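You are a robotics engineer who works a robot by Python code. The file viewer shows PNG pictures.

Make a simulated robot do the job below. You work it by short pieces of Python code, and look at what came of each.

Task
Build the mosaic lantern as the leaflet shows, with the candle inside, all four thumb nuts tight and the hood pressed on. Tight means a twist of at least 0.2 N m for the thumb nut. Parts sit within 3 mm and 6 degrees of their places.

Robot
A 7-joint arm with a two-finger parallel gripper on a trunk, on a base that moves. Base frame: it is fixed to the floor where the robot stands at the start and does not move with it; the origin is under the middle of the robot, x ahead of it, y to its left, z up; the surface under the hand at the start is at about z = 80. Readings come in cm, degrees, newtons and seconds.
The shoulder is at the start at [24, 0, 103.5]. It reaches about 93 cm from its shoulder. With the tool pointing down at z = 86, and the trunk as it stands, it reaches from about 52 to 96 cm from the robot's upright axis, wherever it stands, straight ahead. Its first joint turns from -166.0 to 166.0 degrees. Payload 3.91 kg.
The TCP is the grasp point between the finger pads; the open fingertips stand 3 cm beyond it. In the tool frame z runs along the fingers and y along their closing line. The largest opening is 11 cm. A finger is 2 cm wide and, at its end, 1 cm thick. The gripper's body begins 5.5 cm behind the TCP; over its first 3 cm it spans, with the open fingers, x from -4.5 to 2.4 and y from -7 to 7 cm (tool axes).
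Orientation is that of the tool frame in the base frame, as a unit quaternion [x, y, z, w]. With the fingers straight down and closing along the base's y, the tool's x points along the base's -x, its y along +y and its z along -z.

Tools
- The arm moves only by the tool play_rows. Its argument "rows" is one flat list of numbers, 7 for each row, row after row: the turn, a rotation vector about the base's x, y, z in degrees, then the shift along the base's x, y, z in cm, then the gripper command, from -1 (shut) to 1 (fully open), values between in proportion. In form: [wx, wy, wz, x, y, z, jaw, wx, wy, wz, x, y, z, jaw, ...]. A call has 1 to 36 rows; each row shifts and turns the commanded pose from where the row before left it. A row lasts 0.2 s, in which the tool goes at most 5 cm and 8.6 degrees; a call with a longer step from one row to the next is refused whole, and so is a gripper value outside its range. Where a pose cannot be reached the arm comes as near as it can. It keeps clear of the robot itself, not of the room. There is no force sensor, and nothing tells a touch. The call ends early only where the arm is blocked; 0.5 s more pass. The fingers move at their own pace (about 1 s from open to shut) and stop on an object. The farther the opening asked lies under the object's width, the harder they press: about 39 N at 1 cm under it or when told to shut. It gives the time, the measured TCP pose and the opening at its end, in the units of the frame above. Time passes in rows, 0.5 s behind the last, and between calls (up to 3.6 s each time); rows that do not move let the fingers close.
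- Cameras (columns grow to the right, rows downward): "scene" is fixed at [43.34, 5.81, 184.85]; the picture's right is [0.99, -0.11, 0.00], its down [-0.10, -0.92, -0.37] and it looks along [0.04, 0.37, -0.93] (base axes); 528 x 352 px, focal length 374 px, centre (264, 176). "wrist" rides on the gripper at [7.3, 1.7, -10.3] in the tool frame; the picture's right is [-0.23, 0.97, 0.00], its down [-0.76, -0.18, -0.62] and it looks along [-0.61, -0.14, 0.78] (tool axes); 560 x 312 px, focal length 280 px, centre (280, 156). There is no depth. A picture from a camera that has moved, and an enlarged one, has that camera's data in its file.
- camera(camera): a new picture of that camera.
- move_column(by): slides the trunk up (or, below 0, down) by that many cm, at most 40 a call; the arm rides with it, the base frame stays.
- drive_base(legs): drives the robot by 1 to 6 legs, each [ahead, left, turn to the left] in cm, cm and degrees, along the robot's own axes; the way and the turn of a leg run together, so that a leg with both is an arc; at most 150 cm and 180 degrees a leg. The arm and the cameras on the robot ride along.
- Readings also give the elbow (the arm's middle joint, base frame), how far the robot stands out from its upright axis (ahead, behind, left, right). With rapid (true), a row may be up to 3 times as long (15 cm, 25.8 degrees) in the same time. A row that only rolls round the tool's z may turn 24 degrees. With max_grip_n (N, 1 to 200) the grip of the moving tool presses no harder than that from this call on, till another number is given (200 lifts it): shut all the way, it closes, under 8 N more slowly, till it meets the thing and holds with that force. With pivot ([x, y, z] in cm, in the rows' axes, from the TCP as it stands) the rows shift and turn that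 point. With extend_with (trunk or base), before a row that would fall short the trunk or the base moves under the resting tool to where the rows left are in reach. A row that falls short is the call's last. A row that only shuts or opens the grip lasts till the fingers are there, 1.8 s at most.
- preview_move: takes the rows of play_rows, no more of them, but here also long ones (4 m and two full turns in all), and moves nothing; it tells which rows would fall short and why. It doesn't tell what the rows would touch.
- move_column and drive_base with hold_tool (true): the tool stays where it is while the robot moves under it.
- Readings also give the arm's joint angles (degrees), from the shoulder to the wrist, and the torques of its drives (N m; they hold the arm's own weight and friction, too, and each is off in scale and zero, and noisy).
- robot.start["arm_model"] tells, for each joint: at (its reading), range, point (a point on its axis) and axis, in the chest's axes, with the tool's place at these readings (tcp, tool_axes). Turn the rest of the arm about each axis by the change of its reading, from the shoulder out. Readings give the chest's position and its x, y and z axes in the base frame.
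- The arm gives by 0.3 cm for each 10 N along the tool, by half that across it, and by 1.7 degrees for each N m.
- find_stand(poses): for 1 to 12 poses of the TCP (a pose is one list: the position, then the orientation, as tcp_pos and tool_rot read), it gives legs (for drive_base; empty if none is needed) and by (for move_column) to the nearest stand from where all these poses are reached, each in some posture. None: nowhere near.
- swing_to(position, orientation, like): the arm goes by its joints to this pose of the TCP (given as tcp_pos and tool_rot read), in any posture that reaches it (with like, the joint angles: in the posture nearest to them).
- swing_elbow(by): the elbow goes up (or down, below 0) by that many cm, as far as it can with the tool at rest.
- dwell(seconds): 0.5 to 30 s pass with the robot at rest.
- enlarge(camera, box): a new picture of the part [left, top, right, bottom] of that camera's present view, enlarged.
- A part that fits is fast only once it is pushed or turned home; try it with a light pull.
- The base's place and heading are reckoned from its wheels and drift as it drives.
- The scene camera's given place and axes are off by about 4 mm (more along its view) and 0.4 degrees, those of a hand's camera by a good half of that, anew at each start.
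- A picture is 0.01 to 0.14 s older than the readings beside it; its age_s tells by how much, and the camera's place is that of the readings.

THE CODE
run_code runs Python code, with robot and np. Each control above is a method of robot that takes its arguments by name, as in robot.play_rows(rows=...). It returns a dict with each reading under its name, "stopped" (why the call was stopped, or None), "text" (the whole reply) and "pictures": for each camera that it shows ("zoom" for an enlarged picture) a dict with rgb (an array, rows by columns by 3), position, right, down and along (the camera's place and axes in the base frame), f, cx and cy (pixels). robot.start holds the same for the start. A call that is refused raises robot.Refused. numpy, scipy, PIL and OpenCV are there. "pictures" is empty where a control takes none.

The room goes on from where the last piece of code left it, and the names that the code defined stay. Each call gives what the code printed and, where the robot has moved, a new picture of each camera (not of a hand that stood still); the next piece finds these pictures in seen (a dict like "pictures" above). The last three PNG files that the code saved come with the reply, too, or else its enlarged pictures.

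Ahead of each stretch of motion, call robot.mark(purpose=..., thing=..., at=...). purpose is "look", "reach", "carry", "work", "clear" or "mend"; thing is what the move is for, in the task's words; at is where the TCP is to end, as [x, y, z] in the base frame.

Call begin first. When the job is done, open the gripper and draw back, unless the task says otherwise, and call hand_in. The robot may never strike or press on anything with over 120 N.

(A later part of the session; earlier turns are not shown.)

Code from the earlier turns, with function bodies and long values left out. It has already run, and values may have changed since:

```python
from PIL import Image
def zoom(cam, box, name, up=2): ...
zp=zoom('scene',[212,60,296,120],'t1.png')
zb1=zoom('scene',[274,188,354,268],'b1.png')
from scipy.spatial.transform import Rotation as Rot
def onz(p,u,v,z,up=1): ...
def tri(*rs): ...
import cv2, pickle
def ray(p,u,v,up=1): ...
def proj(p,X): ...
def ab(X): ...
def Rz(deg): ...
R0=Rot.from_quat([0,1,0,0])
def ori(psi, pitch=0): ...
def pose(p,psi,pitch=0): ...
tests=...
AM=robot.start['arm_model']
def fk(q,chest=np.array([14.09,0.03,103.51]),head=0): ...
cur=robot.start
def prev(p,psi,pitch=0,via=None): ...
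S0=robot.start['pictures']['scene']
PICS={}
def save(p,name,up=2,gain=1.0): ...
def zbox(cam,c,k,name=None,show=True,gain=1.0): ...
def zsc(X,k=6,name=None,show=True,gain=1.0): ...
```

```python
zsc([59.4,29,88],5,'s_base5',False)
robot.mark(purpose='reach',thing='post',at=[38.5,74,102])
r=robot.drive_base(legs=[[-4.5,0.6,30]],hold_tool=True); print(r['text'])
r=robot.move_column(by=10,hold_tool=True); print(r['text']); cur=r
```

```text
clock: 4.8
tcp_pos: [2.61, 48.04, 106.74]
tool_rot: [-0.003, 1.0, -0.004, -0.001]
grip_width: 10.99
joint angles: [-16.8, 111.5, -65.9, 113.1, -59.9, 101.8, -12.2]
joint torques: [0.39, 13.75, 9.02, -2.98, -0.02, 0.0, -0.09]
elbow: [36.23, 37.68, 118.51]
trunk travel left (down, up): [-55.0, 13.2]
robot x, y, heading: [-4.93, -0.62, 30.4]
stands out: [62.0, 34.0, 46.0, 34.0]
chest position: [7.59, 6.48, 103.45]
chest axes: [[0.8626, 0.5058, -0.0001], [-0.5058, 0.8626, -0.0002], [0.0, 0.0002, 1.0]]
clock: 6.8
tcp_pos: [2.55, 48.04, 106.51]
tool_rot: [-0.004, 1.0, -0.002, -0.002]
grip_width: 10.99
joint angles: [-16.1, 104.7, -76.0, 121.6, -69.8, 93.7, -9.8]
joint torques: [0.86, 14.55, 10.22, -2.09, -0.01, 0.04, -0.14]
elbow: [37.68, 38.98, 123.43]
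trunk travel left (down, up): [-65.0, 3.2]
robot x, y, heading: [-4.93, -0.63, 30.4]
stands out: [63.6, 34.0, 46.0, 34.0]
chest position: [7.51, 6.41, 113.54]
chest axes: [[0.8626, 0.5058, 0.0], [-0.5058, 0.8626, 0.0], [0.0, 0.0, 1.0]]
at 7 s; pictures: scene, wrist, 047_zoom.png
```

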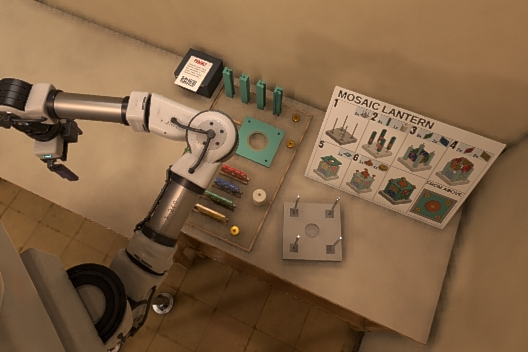

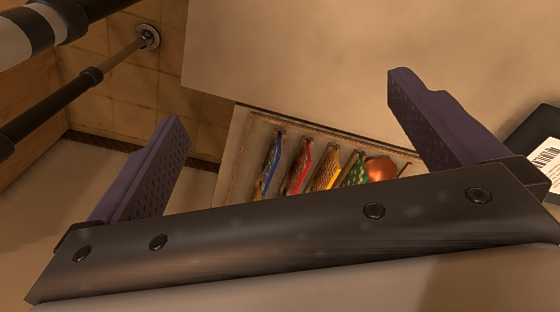

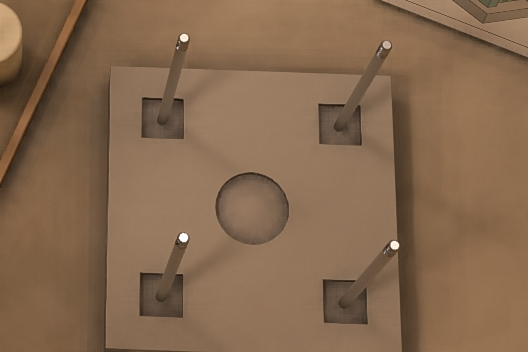

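```python
def camR(p): return np.array([p['right'],p['down'],p['along']]).T
def mount(r,p):
    R=Rot.from_quat(r['tool_rot']).as_matrix()
    return R.T@(p['position']-np.array(r['tcp_pos'])), R.T@camR(p)
print(mount(robot.start,robot.start['pictures']['wrist']))
print(mount(cur,seen['wrist']))
r=robot.camera(camera='wrist'); print(r['text'], r['pictures']['wrist']['position'])
print({k:v for k,v in seen['scene'].items() if k!='rgb'})
zbox('wrist',(320,160),3,'w0_rack',False)
zbox('wrist',(140,170),2.5,'w0_fL',True,1.8)
zbox('wrist',(440,120),2.5,'w0_fR',True,1.8)
zsc([36,41,83],5,'s_rackR',True,1.3);
```

```text
(array([  7.58 ,   1.73 , -10.235]), array([[-0.225, -0.761, -0.608],
       [ 0.974, -0.176, -0.141],
       [-0.   , -0.624,  0.781]]))
(array([  7.358,   1.688, -10.237]), array([[-0.229, -0.76 , -0.608],
       [ 0.973, -0.179, -0.143],
       [-0.   , -0.624,  0.781]]))
taken [ -4.78  49.71 116.77]
{'position': array([ 43.34,   5.81, 184.85]), 'right': array([ 0.994, -0.111,  0.   ]), 'down': array([-0.103, -0.923, -0.37 ]), 'along': array([ 0.041,  0.368, -0.929]), 'f': 374.4, 'cx': 264.0, 'cy': 176.0, 'age_s': 0.116}
at 7 s; pictures: w0_fL.png, w0_fR.png, s_rackR.png
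```

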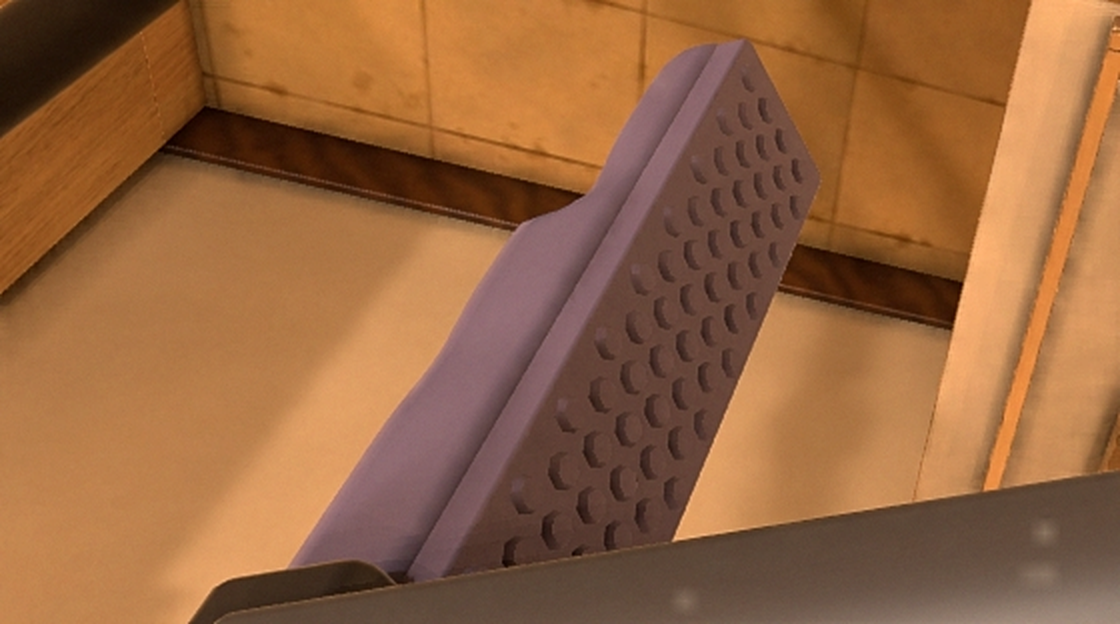

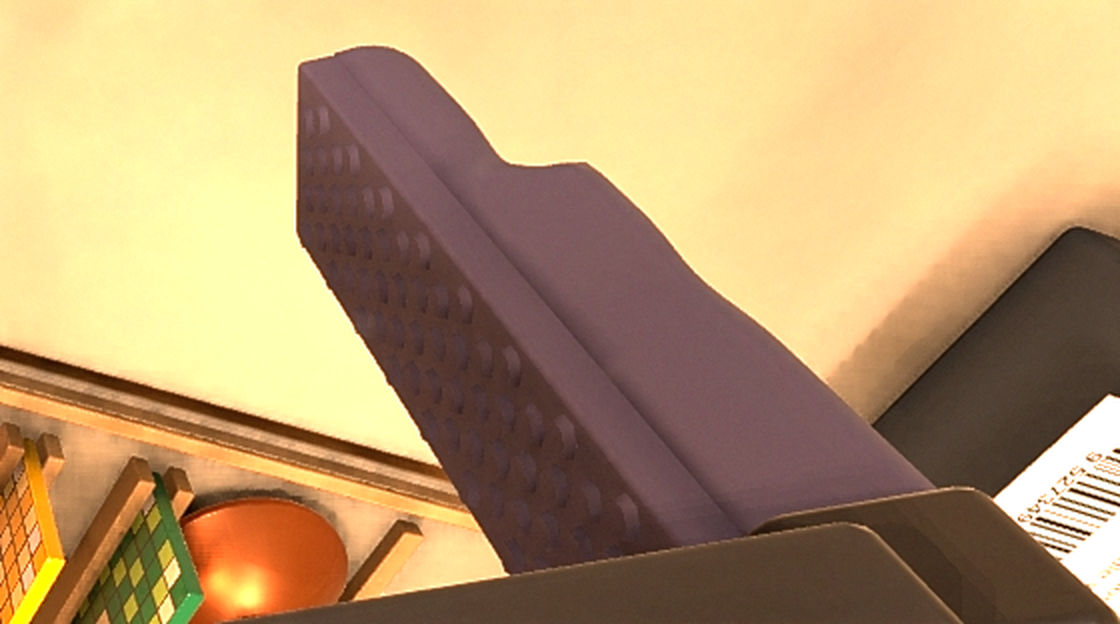

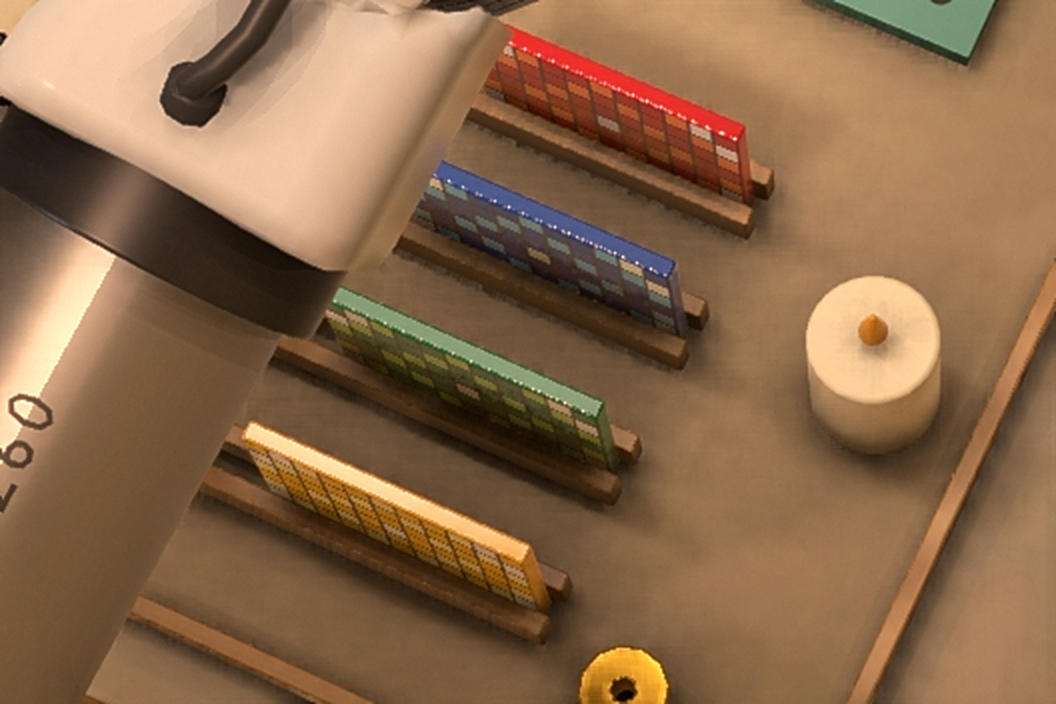

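```python
from scipy.optimize import least_squares
from scipy.ndimage import map_coordinates, gaussian_filter
def prep(p):
    if 'g' not in p:
        a=p['rgb'].astype(float)
        p['g']=np.stack([gaussian_filter(np.sqrt(a[...,c]+8)*20,0.7) for c in range(3)],-1)
    return p['g']
def pix(p,Xc):
    return np.stack([p['cx']+p['f']*Xc[...,0]/Xc[...,2],p['cy']+p['f']*Xc[...,1]/Xc[...,2]],-1)
def find_edges(p,uv,tn,w,thr=2.0):
    g=prep(p);H,W=g.shape[:2]
    n=np.stack([-tn[:,1],tn[:,0]],-1)
    s=np.arange(-w-1,w+1.01,0.5);tt=np.array([-2,-1,0,1,2.])
    P=uv[:,None,None,:]+s[None,:,None,None]*n[:,None,None,:]+tt[None,None,:,None]*tn[:,None,None,:]
    ins=(uv[:,0]>3)&(uv[:,0]<W-3)&(uv[:,1]>3)&(uv[:,1]<H-3)
    V=np.stack([map_coordinates(g[...,c],[P[...,1]-.5,P[...,0]-.5],order=1,mode='nearest').mean(2) for c in range(3)],-1)
    G=np.linalg.norm(V[:,2:]-V[:,:-2],axis=-1);ss=s[1:-1]
    Gw=G*np.exp(-0.5*(ss/(w*1.0))**2)
    pk=np.zeros_like(G,bool);pk[:,1:-1]=(G[:,1:-1]>=G[:,2:])&(G[:,1:-1]>=G[:,:-2])
    k=np.argmax(Gw*pk,1);ok=pk[np.arange(len(k)),k];k=np.clip(k,1,len(ss)-2);i=np.arange(len(k))
    a,b,c=G[i,k-1],G[i,k],G[i,k+1]
    d=ss[k]+0.5*np.clip(0.5*(a-c)/np.minimum(a-2*b+c,-1e-6),-1,1)
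    return uv+d[:,None]*n,n,ok&ins&(b>thr)
def seg(A,B,n=8,m=0.12):
    A=np.asarray(A,float);B=np.asarray(B,float);t=np.linspace(m,1-m,n)[:,None]
    return np.stack([A+(B-A)*t,np.tile((B-A)/np.linalg.norm(B-A),(n,1))],1)
def poly(P,n=8,closed=True,m=0.12):
    return np.concatenate([seg(P[i],P[(i+1)%len(P)],n,m) for i in range(len(P) if closed else len(P)-1)])
def circ(c,r,n=24,a0=0,a1=360):
    t=np.radians(np.linspace(a0,a1,n,endpoint=(a1-a0)<360))
    return np.stack([np.array(c)+r*np.stack([np.cos(t),np.sin(t),0*t],-1),np.stack([-np.sin(t),np.cos(t),0*t],-1)],1)
def cyl(c,r,z0,z1,eye,n=10):
    d=np.array(eye[:2])-np.array(c[:2]);D=np.linalg.norm(d);a=np.arctan2(d[1],d[0]);h=np.arccos(min(r/D,1))
    return np.concatenate([seg([c[0]+r*np.cos(a+s*h),c[1]+r*np.sin(a+s*h),z0],[c[0]+r*np.cos(a+s*h),c[1]+r*np.sin(a+s*h),z1],n,0) for s in (1,-1)])
def sq(c,h,z): return [[c[0]+sx*h,c[1]+sy*h,z] for sx,sy in ((-1,-1),(1,-1),(1,1),(-1,1))]
def T_(R,t):
    T=np.eye(4);T[:3,:3]=R.as_matrix() if hasattr(R,'as_matrix') else R;T[:3,3]=t;return T
def Tv(v): return T_(Rot.from_rotvec(v[3:6],degrees=True),v[:3])
inv=np.linalg.inv
def Tcam(p):
    U,_,Vt=np.linalg.svd(camR(p));return T_(U@Vt,p['position'])
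def xf(T,E): return np.stack([E[:,0]@T[:3,:3].T+T[:3,3],E[:,1]@T[:3,:3].T],1)
def ap(T,X): return np.asarray(X,float)@T[:3,:3].T+T[:3,3]
def efit(fn,x0,prior=None,ws=(8,5,3,2),sig=0.4,mask=None,verbose=True,thr=2.0):
    """fn(x)-> list of (pic, edges in camera frame); prior(x)-> extra residuals"""
    x=np.array(x0,float)
    for w in ws:
        M=[]
        for j,(p,E) in enumerate(fn(x)):
            uv=pix(p,E[:,0]);tn=pix(p,E[:,0]+0.01*E[:,1])-uv;tn/=np.linalg.norm(tn,axis=1)[:,None]+1e-12
            m,n,ok=find_edges(p,uv,tn,w,thr)
            if mask is not None: ok&=mask(j,p,E,uv,x)
            M.append((m,n,ok))
        def res(x):
            r=[(((pix(p,E[:,0])-m)*n).sum(1)/sig)[ok] for (p,E),(m,n,ok) in zip(fn(x),M)]
            r=np.concatenate(r);c=max(1.0,w/3/sig*0.5)
            r=np.sign(r)*c*np.sqrt(np.log1p((r/c)**2))
            return np.concatenate([r,prior(x)]) if prior else r
        s=least_squares(res,x,method='lm',max_nfev=25*len(x),diff_step=None);x=s.x
    rr=[(((pix(p,E[:,0])-m)*n).sum(1))[ok] for (p,E),(m,n,ok) in zip(fn(x),M)]
    if verbose: print('n',[len(r) for r in rr],'med|r|',[round(float(np.median(np.abs(r))),2) if len(r) else None for r in rr])
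    sd=np.sqrt(np.diag(np.linalg.pinv(s.jac.T@s.jac)))
    return x,sd,M
def overlay(p,Es,name,M=None,gain=1.3,up=2):
    a=np.clip(p['rgb'].astype(float)*gain,0,255).astype(np.uint8)
    a=cv2.resize(a,None,fx=up,fy=up,interpolation=cv2.INTER_CUBIC)
    if not isinstance(Es,list): Es=[Es]
    for k,E in enumerate(Es):
        X=E[:,0] if E.ndim==3 else E
        for i,(u,v) in enumerate(pix(p,X)*up-0.5):
            if abs(u)<5000 and abs(v)<5000:
                col=[(0,255,255),(255,0,255),(255,255,0)][k%3]
                if M is not None and k==0 and not M[2][i]: col=(255,0,0)
                cv2.circle(a,(int(u*16),int(v*16)),20,col,-1,cv2.LINE_AA,4)
    Image.fromarray(a).save(name+'.png')
CORN=[(-1,-1),(1,-1),(1,1),(-1,1)]
def base_edges(G,eye,rods=(0,1,2,3),socks=(0,1,2,3),hole=True,outer=True,tips=True,z0=1.5):
    E=[]
    if outer: E.append(poly(sq((0,0),G['hb'],0),16,m=0.04))
    if hole: E.append(circ([0,0,0],G['rh'],30))
    for i,(sx,sy) in enumerate(CORN):
        c=(sx*G['s'],sy*G['s'])
        if i in socks: E.append(poly(sq(c,G['hs'],0),7))
        if i in rods:
            E.append(cyl(c,G['rr'],z0,G['H']-2.5,eye,12))
            if tips: E.append(circ([c[0],c[1],G['H']],G['rt'],8))
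    return np.concatenate(E)
TS=Tcam(S0)
keys=['hb','rh','s','hs','rr','H','rt']
def fn(x):
    G=dict(zip(keys,x[5:]))
    TB=T_(Rz(x[2])*Rot.from_rotvec([x[3],x[4],0],degrees=True),[x[0],x[1],82.0])
    T=inv(TS)@TB;eye=inv(T)[:3,3]
    return [(PICS[k],xf(T,base_edges(G,eye))) for k in ('s_base5','s_base')]
c=np.mean([onz(zb1,u,v,82,2) for u,v in [(354,217),(666,228),(675,540),(352,527)]],0)
x,sd,M=efit(fn,[c[0],c[1],-8.5,0,0,8.15,2.05,5.03,1.2,0.3,13.0,0.2],ws=(10,6,3,2))
print(x,sd,sep='\n')
overlay(PICS['s_base5'],fn(x)[0][1],'ov',M[0])
xb_scene=x
```

```text
n [309, 304] med|r| [0.13, 0.11]
[59.426 28.677 -8.473 -0.043  0.005  8.044  2.054  5.034  1.196  0.294 13.108  0.312]
[0.002 0.002 0.012 0.055 0.03  0.003 0.003 0.002 0.002 0.002 0.049 0.004]
at 7 s; pictures: ov.png
```

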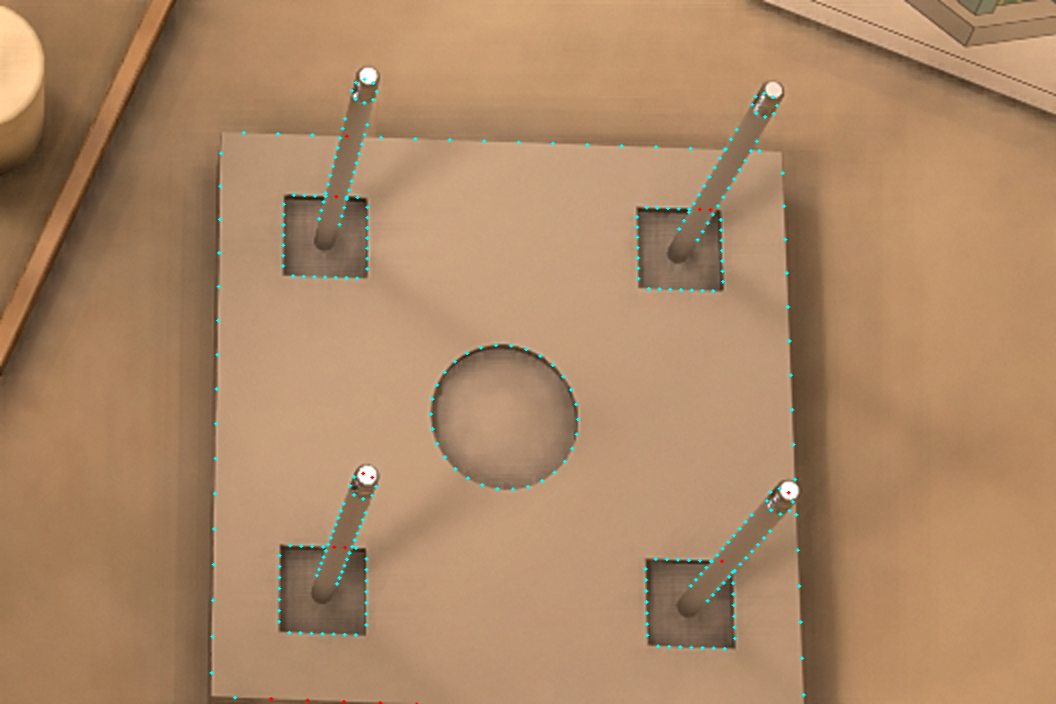

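```python
x0=xb_scene.copy();x0[10]=14.1;x0[11]=0.22
x,sd,M=efit(fn,x0,ws=(3,2,2));print(x,sd,sep='\n');xb_scene=x
G=dict(zip(keys,x[5:]))
# post model: origin at bottom centre, grooves on +x and +y
def post_prof(P):
    h,g,d=P['h'],P['g'],P['d']
    return [(-h,-h),(h,-h),(h,-g),(h-d,-g),(h-d,g),(h,g),(h,h),(g,h),(g,h-d),(-g,h-d),(-g,h),(-h,h)]
def post_edges(P,eye,top=True,bottom=True,zr=None,vis=None):
    pr=post_prof(P);L=P['L'];E=[];h=P['h']
    if top:
        for i in range(12):
            A,B=pr[i],pr[(i+1)%12]
            E.append(seg([*A,L],[*B,L],8 if i in(0,11) else 2,0.12 if i in(0,11) else 0.33))
        E.append(circ([0,0,L],P['r'],12))
    z0,z1=zr if zr else (0.3,L-0.3)
    ex,ey=vis if vis is not None else eye[:2]
    fv={'-y':ey<-h,'+x':ex>h,'+y':ey>h,'-x':ex<-h}
    cn={0:('-x','-y'),1:('-y','+x'),6:('+x','+y'),11:('+y','-x'),2:('+x',),5:('+x',),7:('+y',),10:('+y',)}
    for i,fs in cn.items():
        if any(fv[f] for f in fs): E.append(seg([*pr[i],z0],[*pr[i],z1],14,0))
    if bottom:
        for f,ii in {'-y':[0],'+x':[1,5],'+y':[6,10],'-x':[11]}.items():
            if fv[f]:
                for i in ii: E.append(seg([*pr[i],0],[*pr[(i+1)%12],0],8 if len(ii)==1 else 3,0.15 if len(ii)==1 else 0.25))
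    return np.concatenate(E)
pk=['h','g','d','r','L']
yaw0=[-30.5,59.5,-30.5,-120.5]
pc0=[onz(zp,u,v,92.7,2) for u,v in [(216,126),(412,201),(611,277),(814,354)]]
vis=[(inv(T_(Rz(yaw0[i]),[*pc0[i][:2],80.3]))@TS)[:2,3] for i in range(4)]
def fnp(x):
    P=dict(zip(pk,x[12:]));E=[]
    for i in range(4):
        T=inv(TS)@T_(Rz(x[3*i+2]),[x[3*i],x[3*i+1],80.3])
        E.append(xf(T,post_edges(P,None,vis=vis[i])))
    return [(PICS['s_posts'],np.concatenate(E))]
x0=sum([[pc0[i][0],pc0[i][1],yaw0[i]] for i in range(4)],[])+[1.1,0.35,0.55,0.37,12.4]
x,sd,M=efit(fnp,x0,ws=(5,3,2,2));print(x,sd,sep='\n');xp_scene=x
overlay(PICS['s_posts'],fnp(x)[0][1],'ov',M[0])
```

```text
n [311, 302] med|r| [0.11, 0.1]
[59.426 28.677 -8.474 -0.013 -0.014  8.043  2.054  5.034  1.196  0.294 14.336  0.199]
[0.002 0.002 0.011 0.044 0.025 0.003 0.003 0.002 0.002 0.002 0.04  0.003]
n [528] med|r| [0.12]
[  40.321   76.937  -30.697   45.06    74.106   59.242   49.797   71.283  -30.878   54.539   68.458 -120.902    1.09     0.37     0.495    0.347   12.569]
[0.003 0.007 0.182 0.003 0.006 0.184 0.003 0.006 0.189 0.003 0.006 0.176 0.001 0.003 0.006 0.003 0.008]
at 7 s; pictures: ov.png
```

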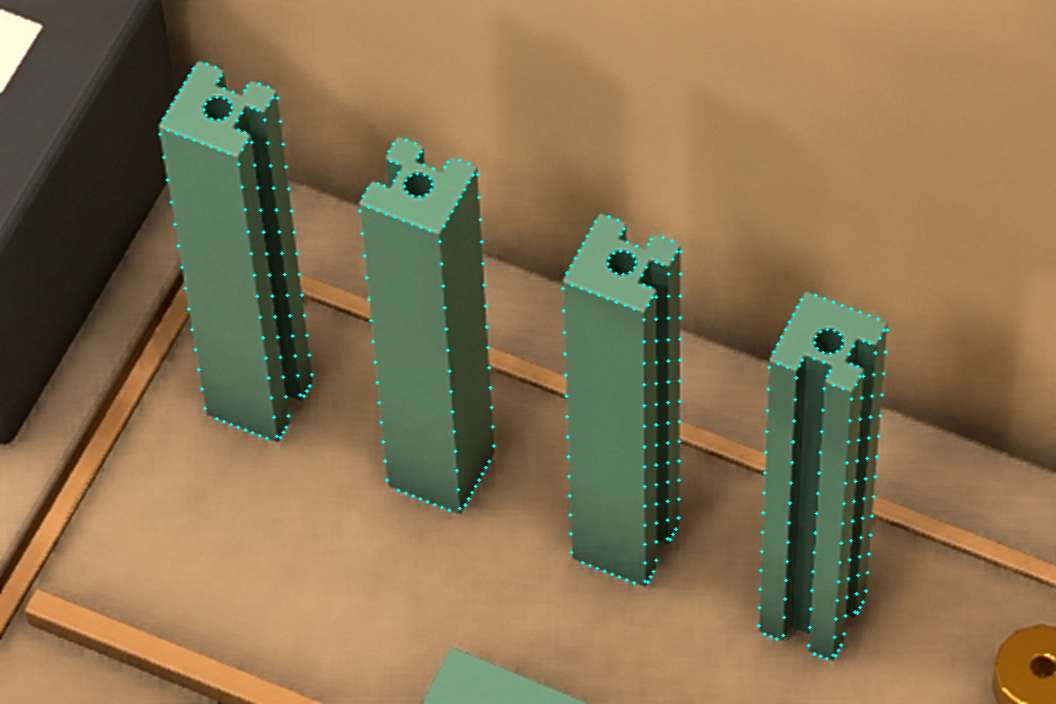

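```python
ph=zbox('scene',(60,135),3,'s_hand',True,1.6)
Tm=T_(np.array([[-0.229,0.973,0],[-0.76,-0.179,-0.624],[-0.608,-0.143,0.781]]).T,[7.33,1.69,-10.27])
U,_,Vt=np.linalg.svd(Tm[:3,:3]);Tm[:3,:3]=U@Vt
def rayT(p,T,u,v,up=2):
    d=T[:3,:3]@np.array([(u/up-p['cx'])/p['f'],(v/up-p['cy'])/p['f'],1]);return T[:3,3].copy(),d/np.linalg.norm(d)
def onpl(r,ax,val): o,d=r;return o+d*(val-o[ax])/d[ax]
for u,v in [(300,65),(400,55),(505,162),(585,163),(700,280),(935,487)]: print(onpl(rayT(PICS['w0_fR'],Tm,u,v),0,1.0))
print('R inner',[onpl(rayT(PICS['w0_fR'],Tm,u,v),1,5.5) for u,v in [(300,65),(298,238),(675,548),(508,573)]])
print('L inner',[onpl(rayT(PICS['w0_fL'],Tm,u,v),1,-5.5) for u,v in [(749,40),(821,182),(443,577),(673,540)]])
print(fk(cur['joint angles'],np.array(cur['chest position']),30.4))
```

```text
[1.    5.61  2.981]
[1.    6.464 2.735]
[1.    6.493 0.405]
[1.    7.    0.142]
[ 1.     6.96  -1.697]
[ 1.     7.05  -4.054]
R inner [array([1.178, 5.5  , 2.608]), array([-0.723,  5.5  ,  2.642]), array([ 1.159,  5.5  , -4.351]), array([-0.705,  5.5  , -2.542])]
L inner [array([ 1.029, -5.5  ,  2.98 ]), array([-0.878, -5.5  ,  2.906]), array([ 1.078, -5.5  , -4.252]), array([-0.884, -5.5  , -2.368])]
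(array([  2.596,  47.946, 106.587]), array([[-1.   , -0.007, -0.003],
       [-0.007,  1.   , -0.006],
       [ 0.003, -0.006, -1.   ]]), [array([ 16.135,  11.47 , 123.54 ]), array([ 16.135,  11.47 , 113.54 ]), array([ 23.328,  19.045, 116.283]), array([ 37.472,  38.932, 123.501]), array([ 26.754,  44.074, 125.457]), array([  2.655,  48.068, 127.087]), array([  2.639,  48.02 , 120.087])])
at 7 s; pictures: s_hand.png
```

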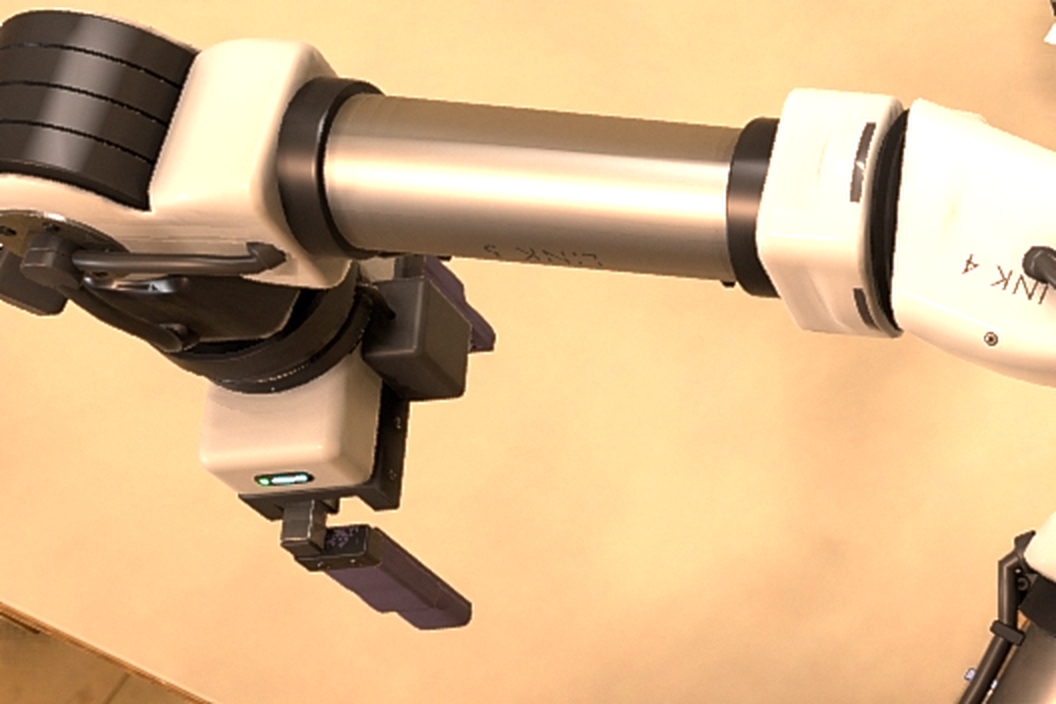

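```python
def Rc(c): return Rot.from_rotvec([c[4],c[5],0],degrees=True)*Rz(c[3])*R0
def Tc(c): return T_(Rc(c),c[:3])
def c_of(T,psi_ref=0):
    R=Rot.from_matrix(T[:3,:3])*R0.inv()
    z=R.apply([0,0,1]);ax=np.cross([0,0,1],z);n=np.linalg.norm(ax)
    t=ax/n*np.degrees(np.arcsin(n)) if n>1e-9 else np.zeros(3)
    psi=(Rot.from_rotvec(t,degrees=True).inv()*R).as_rotvec(degrees=True)[2]
    psi=psi_ref+(psi-psi_ref+180)%360-180
    return np.array([*T[:3,3],psi,t[0],t[1]])
cmd=np.array([2.57,48.02,106.6,0.42,0,0,11.0])
LOG=[]
def W(p=None,psi=None,op=None,v=4.5,w=8.0,t=None,dp=None,T=None): return dict(p=p,psi=psi,op=op,v=v,w=w,t=t,dp=dp,T=T)
def plan(wps,blend=2.0,c0=None):
    c=(cmd if c0 is None else c0).copy();C=[c.copy()];ts=[0.]
    for q in wps:
        n=c.copy()
        if q['p'] is not None: n[:3]=q['p']
        if q['dp'] is not None: n[:3]+=q['dp']
        if q['psi'] is not None: n[3]=q['psi']
        if q['t'] is not None: n[4:6]=q['t']
        if q['op'] is not None: n[6]=q['op']
        d=max(np.linalg.norm(n[:3]-c[:3])/q['v'],np.linalg.norm(n[3:6]-c[3:6])/q['w'],0.01,q['T'] or 0)
        ts.append(ts[-1]+d);C.append(n);c=n
    C=np.array(C);ts=np.array(ts);N=int(np.ceil(ts[-1]+blend-1e-6));sc=(N-blend)/ts[-1];ts=ts*sc
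    out=[]
    for k in range(1,N+1):
        tt=np.linspace(k-blend,k,41) if blend>0 else np.array([k])
        out.append([np.interp(tt,ts,C[:,j]).mean() for j in range(7)])
    out=np.array(out);out[-1]=C[-1];return out
def torows(P,c0=None):
    c=(cmd if c0 is None else c0);rows=[]
    for n in P:
        rows+=[*(Rc(n)*Rc(c).inv()).as_rotvec(degrees=True),*(n[:3]-c[:3]),float(np.clip(n[6]/5.5-1,-1,1))];c=n
    return [float(x) for x in rows]
def report(r):
    global cur
    cur=r
    rd=c_of(T_(Rot.from_quat(r['tool_rot']),r['tcp_pos']),cmd[3])
    e=dict(cmd=cmd.copy(),rd=rd,r={k:v for k,v in r.items() if k!='pictures'})
    s=''
    if 'wrist' in r.get('pictures',{}):
        e['rc']=c_of(Tcam(r['pictures']['wrist'])@inv(Tm),cmd[3]);s=' cam-cmd %s'%(e['rc']-cmd[:6])
    LOG.append(e)
    print('t',r['clock'],'stopped',r['stopped'],'cmd',cmd,'grip',r['grip_width'],'\n  read-cmd',rd-cmd[:6],s,'\n  q',r['joint angles'],'tau',r['joint torques'],'elbow',r['elbow'],'trunk',r['trunk travel left (down, up)'])
def play(P,**kw):
    global cmd
    for i in range(0,len(P),36):
        Q=P[i:i+36]
        r=robot.play_rows(rows=torows(Q),**kw);cmd=Q[-1].copy();report(r)
        if r['stopped']: print(r['text']);raise RuntimeError('stopped')
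    return r
def go(wps,blend=2.0,check=True,**kw):
    P=plan(wps,blend)
    if check:
        t=robot.preview_move(rows=torows(P[:36]))['text']
        if 'every row is in reach' not in t: print(t);raise RuntimeError('reach')
    return play(P,**kw)
def grip(op,**kw):
    n=cmd.copy();n[6]=op;return play(np.array([n]),**kw)
robot.mark(purpose='reach',thing='post',at=[38.6,75.3,99.0])
go([W([33,67,102],59.7,3.8),W([38.6,75.3,99.0],v=3.5)]);
```

```text
t 10.3 stopped None cmd [38.6 75.3 99.  59.7  0.   0.   3.8] grip 3.81 
  read-cmd [ 0.17   0.02   0.15   0.301 -0.24  -0.271]  
  q [-14.5, 93.6, -86.1, 51.4, -89.8, 95.6, -143.5] tau [1.42, 24.89, 8.42, 0.47, -0.02, -0.04, -0.03] elbow [39.28, 39.53, 116.68] trunk [-65.0, 3.2]
at 10 s; pictures: scene, wrist
```

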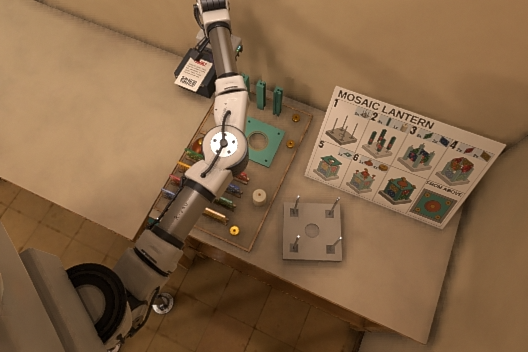

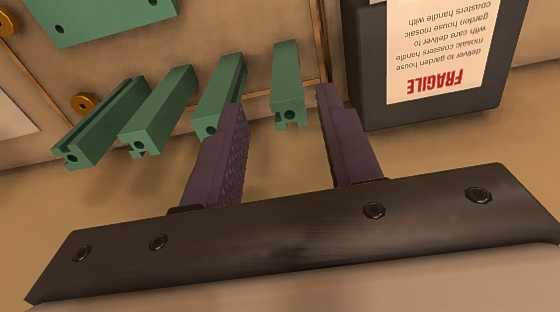

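```python
zbox('wrist',(290,140),2.2,'w1_a',True,1.6)
zbox('wrist',(150,110),2.2,'w1_b',True,1.6)
zbox('wrist',(290,100),4,'w1_c',True,1.6)
print(c_of(Tcam(PICS['w1_a'])@inv(Tm),60)-cmd[:6])
Xf=fk(cur['joint angles'],np.array(cur['chest position']),30.4);print(c_of(T_(Xf[1],Xf[0]),60)-cmd[:6],cur['chest position'],cur['robot x, y, heading'])
```

```text
[ 0.078 -0.031  0.111  0.221 -0.315 -0.235]
[ 0.027  0.041  0.035  0.233 -0.286 -0.219] [7.5, 6.53, 113.69] [-4.93, -0.63, 30.4]
at 10 s; pictures: w1_a.png, w1_b.png, w1_c.png
```

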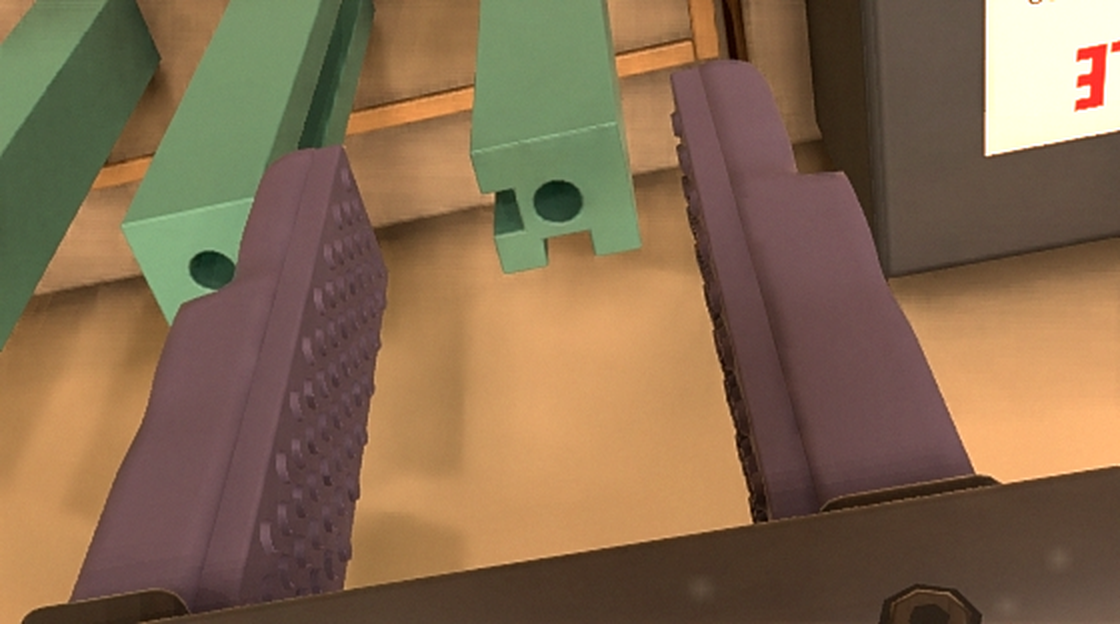

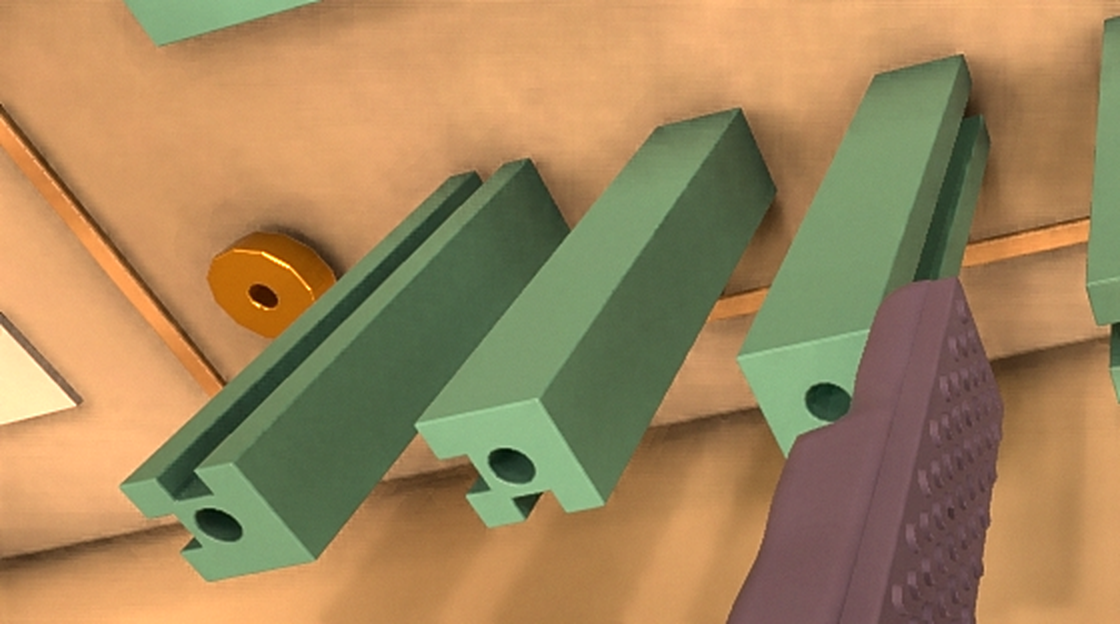

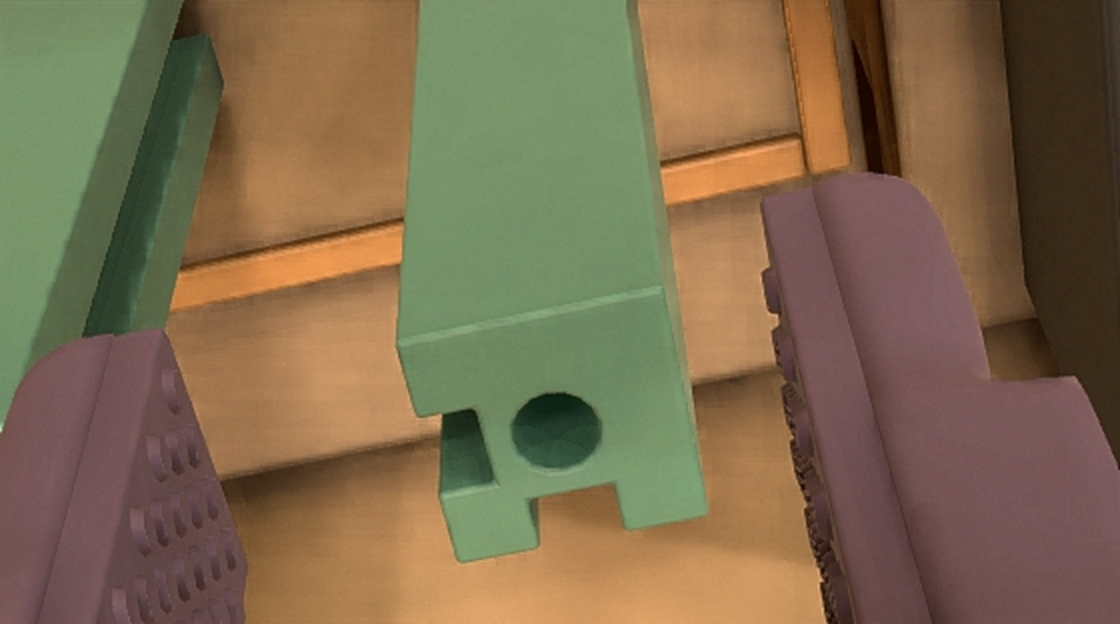

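```python
def fing_edges(F,op,side,inner=True,tipin=True):
    hw,zt,e,sm=F;y=side*(op/2+e)
    E=[seg([hw,y+side*sm,-3.3],[hw,y+side*sm,2.5],14,0),seg([hw,y+side*0.06,zt],[hw,y+side*0.28,zt],4,0)]
    if inner:E.append(seg([hw,y,-3.3],[hw,y,2.6],14,0))
    if tipin:E.append(seg([-hw,y,zt],[hw,y,zt],8,0.15))
    return np.concatenate(E)
# start from hand-picked corners
obs=[('w0_fL',11,-1,(749,40),1),('w0_fL',11,-1,(821,182),-1),('w0_fR',11,1,(299,64),1),('w0_fR',11,1,(298,238),-1),('w1_a',3.8,-1,(343,147),1),('w1_a',3.8,-1,(388,272),-1),('w1_a',3.8,1,(671,72),1),('w1_c',3.8,1,(762,198),1),('w1_c',3.8,-1,(163,329),1)]
def r0(x):
    T=inv(Tm@Tv(x[:6]));r=[]
    for k,op,s,uv,sx in obs:
        r+=list((pix(PICS[k],ap(T,[sx*x[6],s*(op/2+x[8]),x[7]]))-np.array(uv)/2)/0.7)
    return np.r_[r,x[:3]/0.25,x[3:6]/0.25,(x[7]-3)/0.05]
s=least_squares(r0,[0]*6+[1,3,0.08]);print(s.x,np.abs(s.fun).max())
def fnf(x):
    T=inv(Tm@Tv(x[:6]));F=x[6:10]
    return [(PICS['w0_fL'],xf(T,fing_edges(F,11,-1))),(PICS['w0_fR'],xf(T,fing_edges(F,11,1))),
      (PICS['w1_a'],xf(T,np.concatenate([fing_edges(F,3.8,-1),fing_edges(F,3.8,1,False,False)]))),
      (PICS['w1_c'],xf(T,np.concatenate([fing_edges(F,3.8,-1),fing_edges(F,3.8,1,False,False)])))]
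x,sd,M=efit(fnf,[*s.x,0.33],prior=lambda x:np.r_[x[:3]/0.25,x[3:6]/0.25,(x[7]-3)/0.05],ws=(4,3,2),thr=1.0);print(x,sd,sep='\n');xf_=x
overlay(PICS['w1_a'],fnf(x)[2][1],'ov',M[2],1.6);overlay(PICS['w0_fR'],fnf(x)[1][1],'ov2',M[1],1.6)
Tm1=Tm@Tv(x[:6]);print(Tm1)
```

```text
[-0.075  0.08  -0.055  0.071  0.153 -0.034  0.972  3.004  0.099] 3.1440131979805335
n [40, 40, 57, 40] med|r| [0.29, 0.12, 0.11, 0.14]
[-0.08   0.051 -0.037  0.119  0.182 -0.145  1.029  3.002  0.072  0.341]
[0.058 0.193 0.157 0.036 0.023 0.015 0.25  0.049 0.002 0.002]
[[ -0.225  -0.762  -0.607   7.332]
 [  0.974  -0.177  -0.14    1.608]
 [ -0.001  -0.623   0.782 -10.331]
 [  0.      0.      0.      1.   ]]
at 10 s; pictures: ov.png, ov2.png
```

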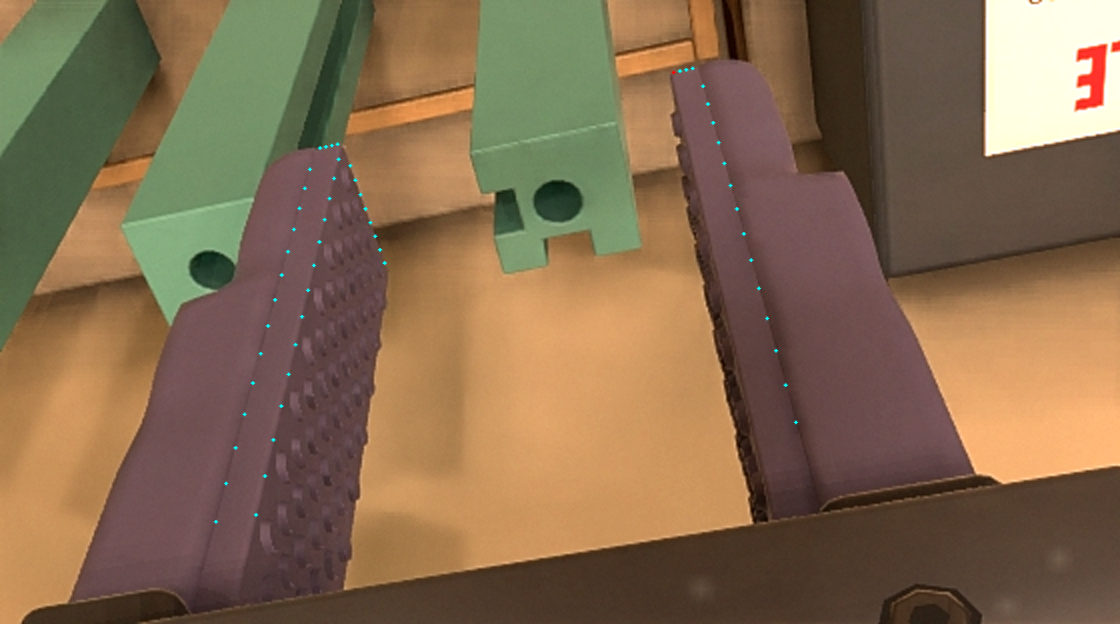

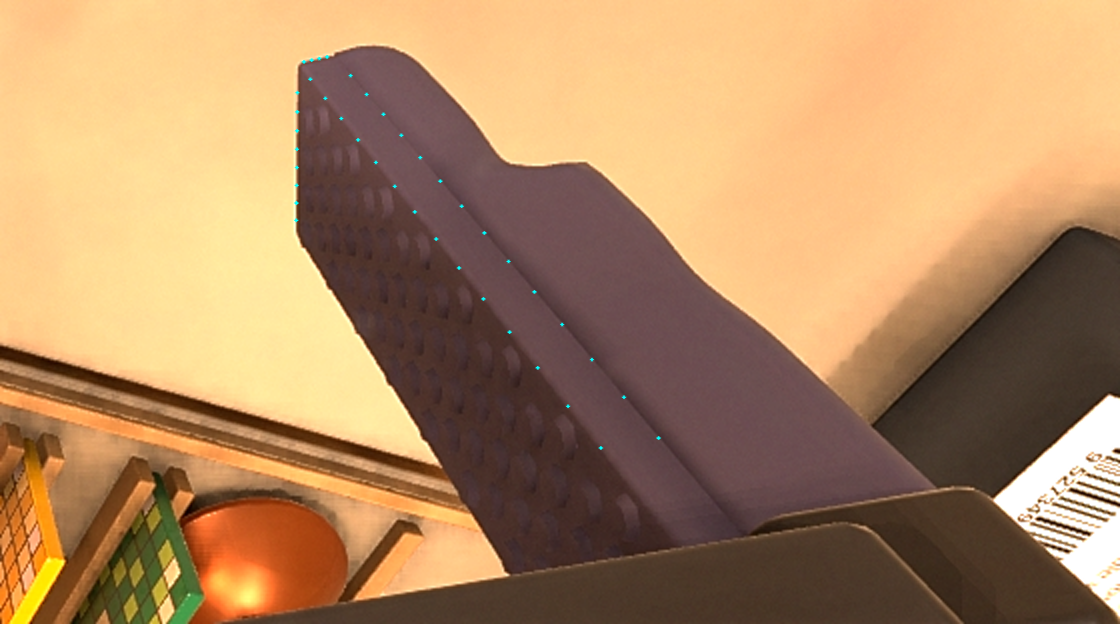

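```python
x,sd,M=efit(fnf,xf_,prior=lambda x:np.r_[x[:3]/0.25,x[3:6]/0.25,(x[7]-3)/0.03,(x[6]-1)/0.02],ws=(2,),thr=1.0)
Tm1=Tm@Tv(x[:6]);FF=x[6:10];print(Tm1,FF)
def hit(Xc,Tb,lo,hi,eps=0.05):
    Ti=inv(Tb);o=Ti[:3,3];P=ap(Ti,Xc);d=P-o;d=np.where(np.abs(d)<1e-9,1e-9,d)
    t0=(np.array(lo)-o)/d;t1=(np.array(hi)-o)/d
    tn=np.minimum(t0,t1).max(1);tf=np.maximum(t0,t1).min(1)
    return (tn<tf)&(tf>0)&(tn<1-eps/np.linalg.norm(d,axis=1))
def hand_occ(Xc,op,m=0.1):
    T=inv(Tm1);o=hit(Xc,T,[-4.5,-7.1,-9],[2.5,7.1,-5.4])
    for s in (1,-1):
        for th,z1,xx in ((1.1,3+m,1+m),(1.6,0.5,1+m),(1.9,-3.9,1.3)):
            ys=sorted([s*(op/2-0.02),s*(op/2+th+m)])
            o|=hit(Xc,T,[-xx,ys[0],-6],[xx,ys[1],z1],eps=0.0)
    return o
PP=dict(h=1.095,g=0.37,d=0.5,r=0.35,L=12.5)
ZT=80.3   # table top in the robot's frame (first guess)
def Trow(i,x): return T_(Rz([0,90,0,-90][i]),[5.5*i,0,0])
Tw_cam=Tcam(PICS['w1_a'])@inv(Tm)@Tm1
pts=[('w1_a',(558,201),0),('w1_b',(828,401),1),('w1_b',(512,465),2),('w1_b',(219,523),3)]
for k,uv,i in pts: print(onpl(rayT(PICS[k],Tw_cam,*uv),2,92.8))
p0=onpl(rayT(PICS['w1_a'],Tw_cam,558,201),2,92.8)
Trow0=T_(Rz(-30.4),[p0[0],p0[1],80.3])
ks=['w1_a','w1_b','w1_c']
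vis=[(inv(Trow0@Trow(i,0))@Tw_cam)[:2,3] for i in range(4)]
def fnr(x):
    T=inv(Tw_cam)@Trow0@Tv(x[:6]);P=dict(PP,L=x[6],h=x[7],r=x[8],g=x[9],d=x[10])
    E=np.concatenate([xf(T@Trow(i,x),post_edges(P,None,vis=vis[i])) for i in range(4)])
    return [(PICS[k],E) for k in ks]
def mk(j,p,E,uv,x):
    o=hand_occ(E[:,0],3.8);T=inv(Tw_cam)@Trow0@Tv(x[:6])
    for i in range(4): o|=hit(E[:,0],T@Trow(i,x),[-1.05,-1.05,0.05],[1.05,1.05,12.4],0.3)
    return ~o
x,sd,M=efit(fnr,[0]*6+[12.5,1.095,.35,.37,.5],ws=(12,8,4,2,2),mask=mk,thr=1.0);print(x,sd,sep='\n')
overlay(PICS['w1_b'],fnr(x)[1][1],'ov',M[1],1.5)
print(Trow0@Tv(x[:6]));xr=x
```

```text
n [40, 40, 57, 40] med|r| [0.3, 0.13, 0.11, 0.15]
[[ -0.225  -0.762  -0.607   7.303]
 [  0.974  -0.177  -0.14    1.608]
 [ -0.001  -0.623   0.782 -10.333]
 [  0.      0.      0.      1.   ]] [1.    3.001 0.072 0.341]
[39.765 77.229 92.8  ]
[44.687 74.366 92.8  ]
[49.604 71.546 92.8  ]
[54.517 68.699 92.8  ]
n [146, 329, 113] med|r| [0.24, 0.16, 0.41]
[-0.037 -0.321  0.504 -0.071 -0.074  0.446 12.528  1.085  0.357  0.37   0.488]
[0.004 0.006 0.015 0.02  0.018 0.013 0.012 0.001 0.002 0.002 0.003]
[[ 0.866  0.499 -0.    39.571]
 [-0.499  0.866  0.002 76.971]
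 [ 0.001 -0.001  1.    80.804]
 [ 0.     0.     0.     1.   ]]
at 10 s; pictures: ov.png
```

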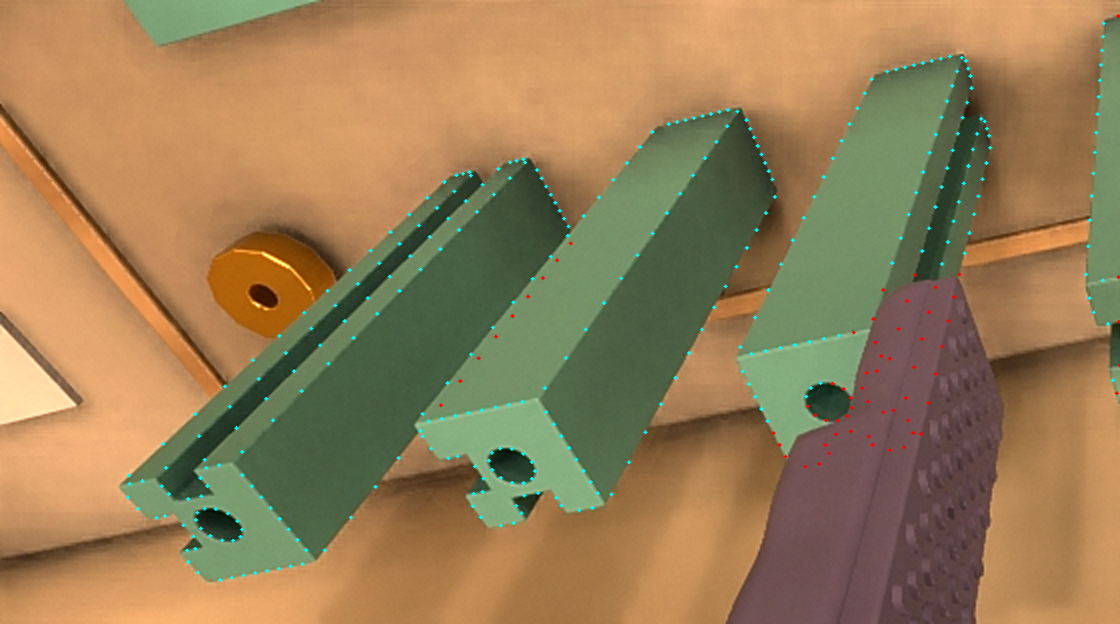

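```python
PP=dict(h=1.088,g=0.37,d=0.49,r=0.355,L=12.5)
TROW=Trow0@Tv(xr[:6]);ZT=80.8
POST=[T_(Rz(-29.95+[0,90,0,-90][i]),[*ap(TROW,[5.5*i,0,0])[:2],ZT]) for i in range(4)]
cmd[:6]=c_of(Tcam(PICS['w1_a'])@inv(Tm),60)
pg=np.array([*POST[0][:2,3],93.0])
robot.mark(purpose='reach',thing='post',at=pg.tolist())
go([W(pg+[0,0,2.5],60.05,t=[0,0],v=2.5),W(pg,v=2)]);
def fit_post(T0,pics,op,free=(0,1,2,3,4,5),ws=(8,4,2,2),show=None,zr=None,extra_occ=None,top=True,bottom=True):
    """T0: post in tool frame"""
    vis=(inv(T0)@Tm1)[:2,3];free=list(free)
    def TT(x):
        v=np.zeros(6);v[free]=x;return T0@T_(np.eye(3),[0,0,11])@Tv(v)@T_(np.eye(3),[0,0,-11])
    Em=post_edges(PP,None,vis=vis,zr=zr,top=top,bottom=bottom)
    def f(x):
        E=xf(inv(Tm1)@TT(x),Em);return [(p,E) for p in pics]
    def mk(j,p,E,uv,x):
        o=hand_occ(E[:,0],op)
        if extra_occ: o|=extra_occ(E[:,0])
        return ~o
    x,sd,M=efit(f,np.zeros(len(free)),prior=lambda x:x/2,ws=ws,mask=mk,thr=1.0)
    if show: overlay(pics[0],f(x)[0][1],show,M[0],1.5)
    print('sd',sd);return TT(x)
FL=T_(R0,[0,0,0])
def desc(T,ref=0):
    """object (z up) in tool frame -> position in tool axes, yaw, tilt about tool x,y"""
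    z=T[:3,2];return 'pos %s yaw %.2f axis-lean(x,y deg) %s'%(T[:3,3],np.degrees(np.arctan2(T[1,0],-T[0,0])),np.degrees(-z[:2]))
p1=zbox('wrist',(290,115),1.7,'w2')
T=fit_post(inv(Tc(cmd))@POST[0],[p1],3.8,show='ov');print(desc(T));print('top',ap(T,[0,0,12.5]))
print(c_of(POST[0]@inv(T),60)-cmd[:6], c_of(Tcam(p1)@inv(Tm),60)-cmd[:6])
```

```text
t 11.7 stopped None cmd [39.571 76.971 93.    60.05   0.     0.     3.8  ] grip 3.81 
  read-cmd [ 0.099 -0.051 -0.1   -0.205  0.283  0.427]  
  q [-18.0, 89.0, -88.2, 43.6, -91.6, 90.3, -147.8] tau [1.34, 25.71, 7.53, 0.63, -0.08, -0.12, -0.01] elbow [37.36, 40.93, 113.25] trunk [-65.0, 3.2]
n [106] med|r| [0.17]
sd [0.004 0.015 0.021 0.06  0.03  0.125]
pos [-0.084 -0.072 12.139] yaw -89.76 axis-lean(x,y deg) [ 0.151 -0.33 ]
top [-0.117 -0.    -0.361]
[-0.06  -0.099 -0.061 -0.236  0.297  0.209] [-0.096  0.002 -0.077 -0.163  0.052  0.357]
at 12 s; pictures: scene, wrist, w2.png, ov.png
```

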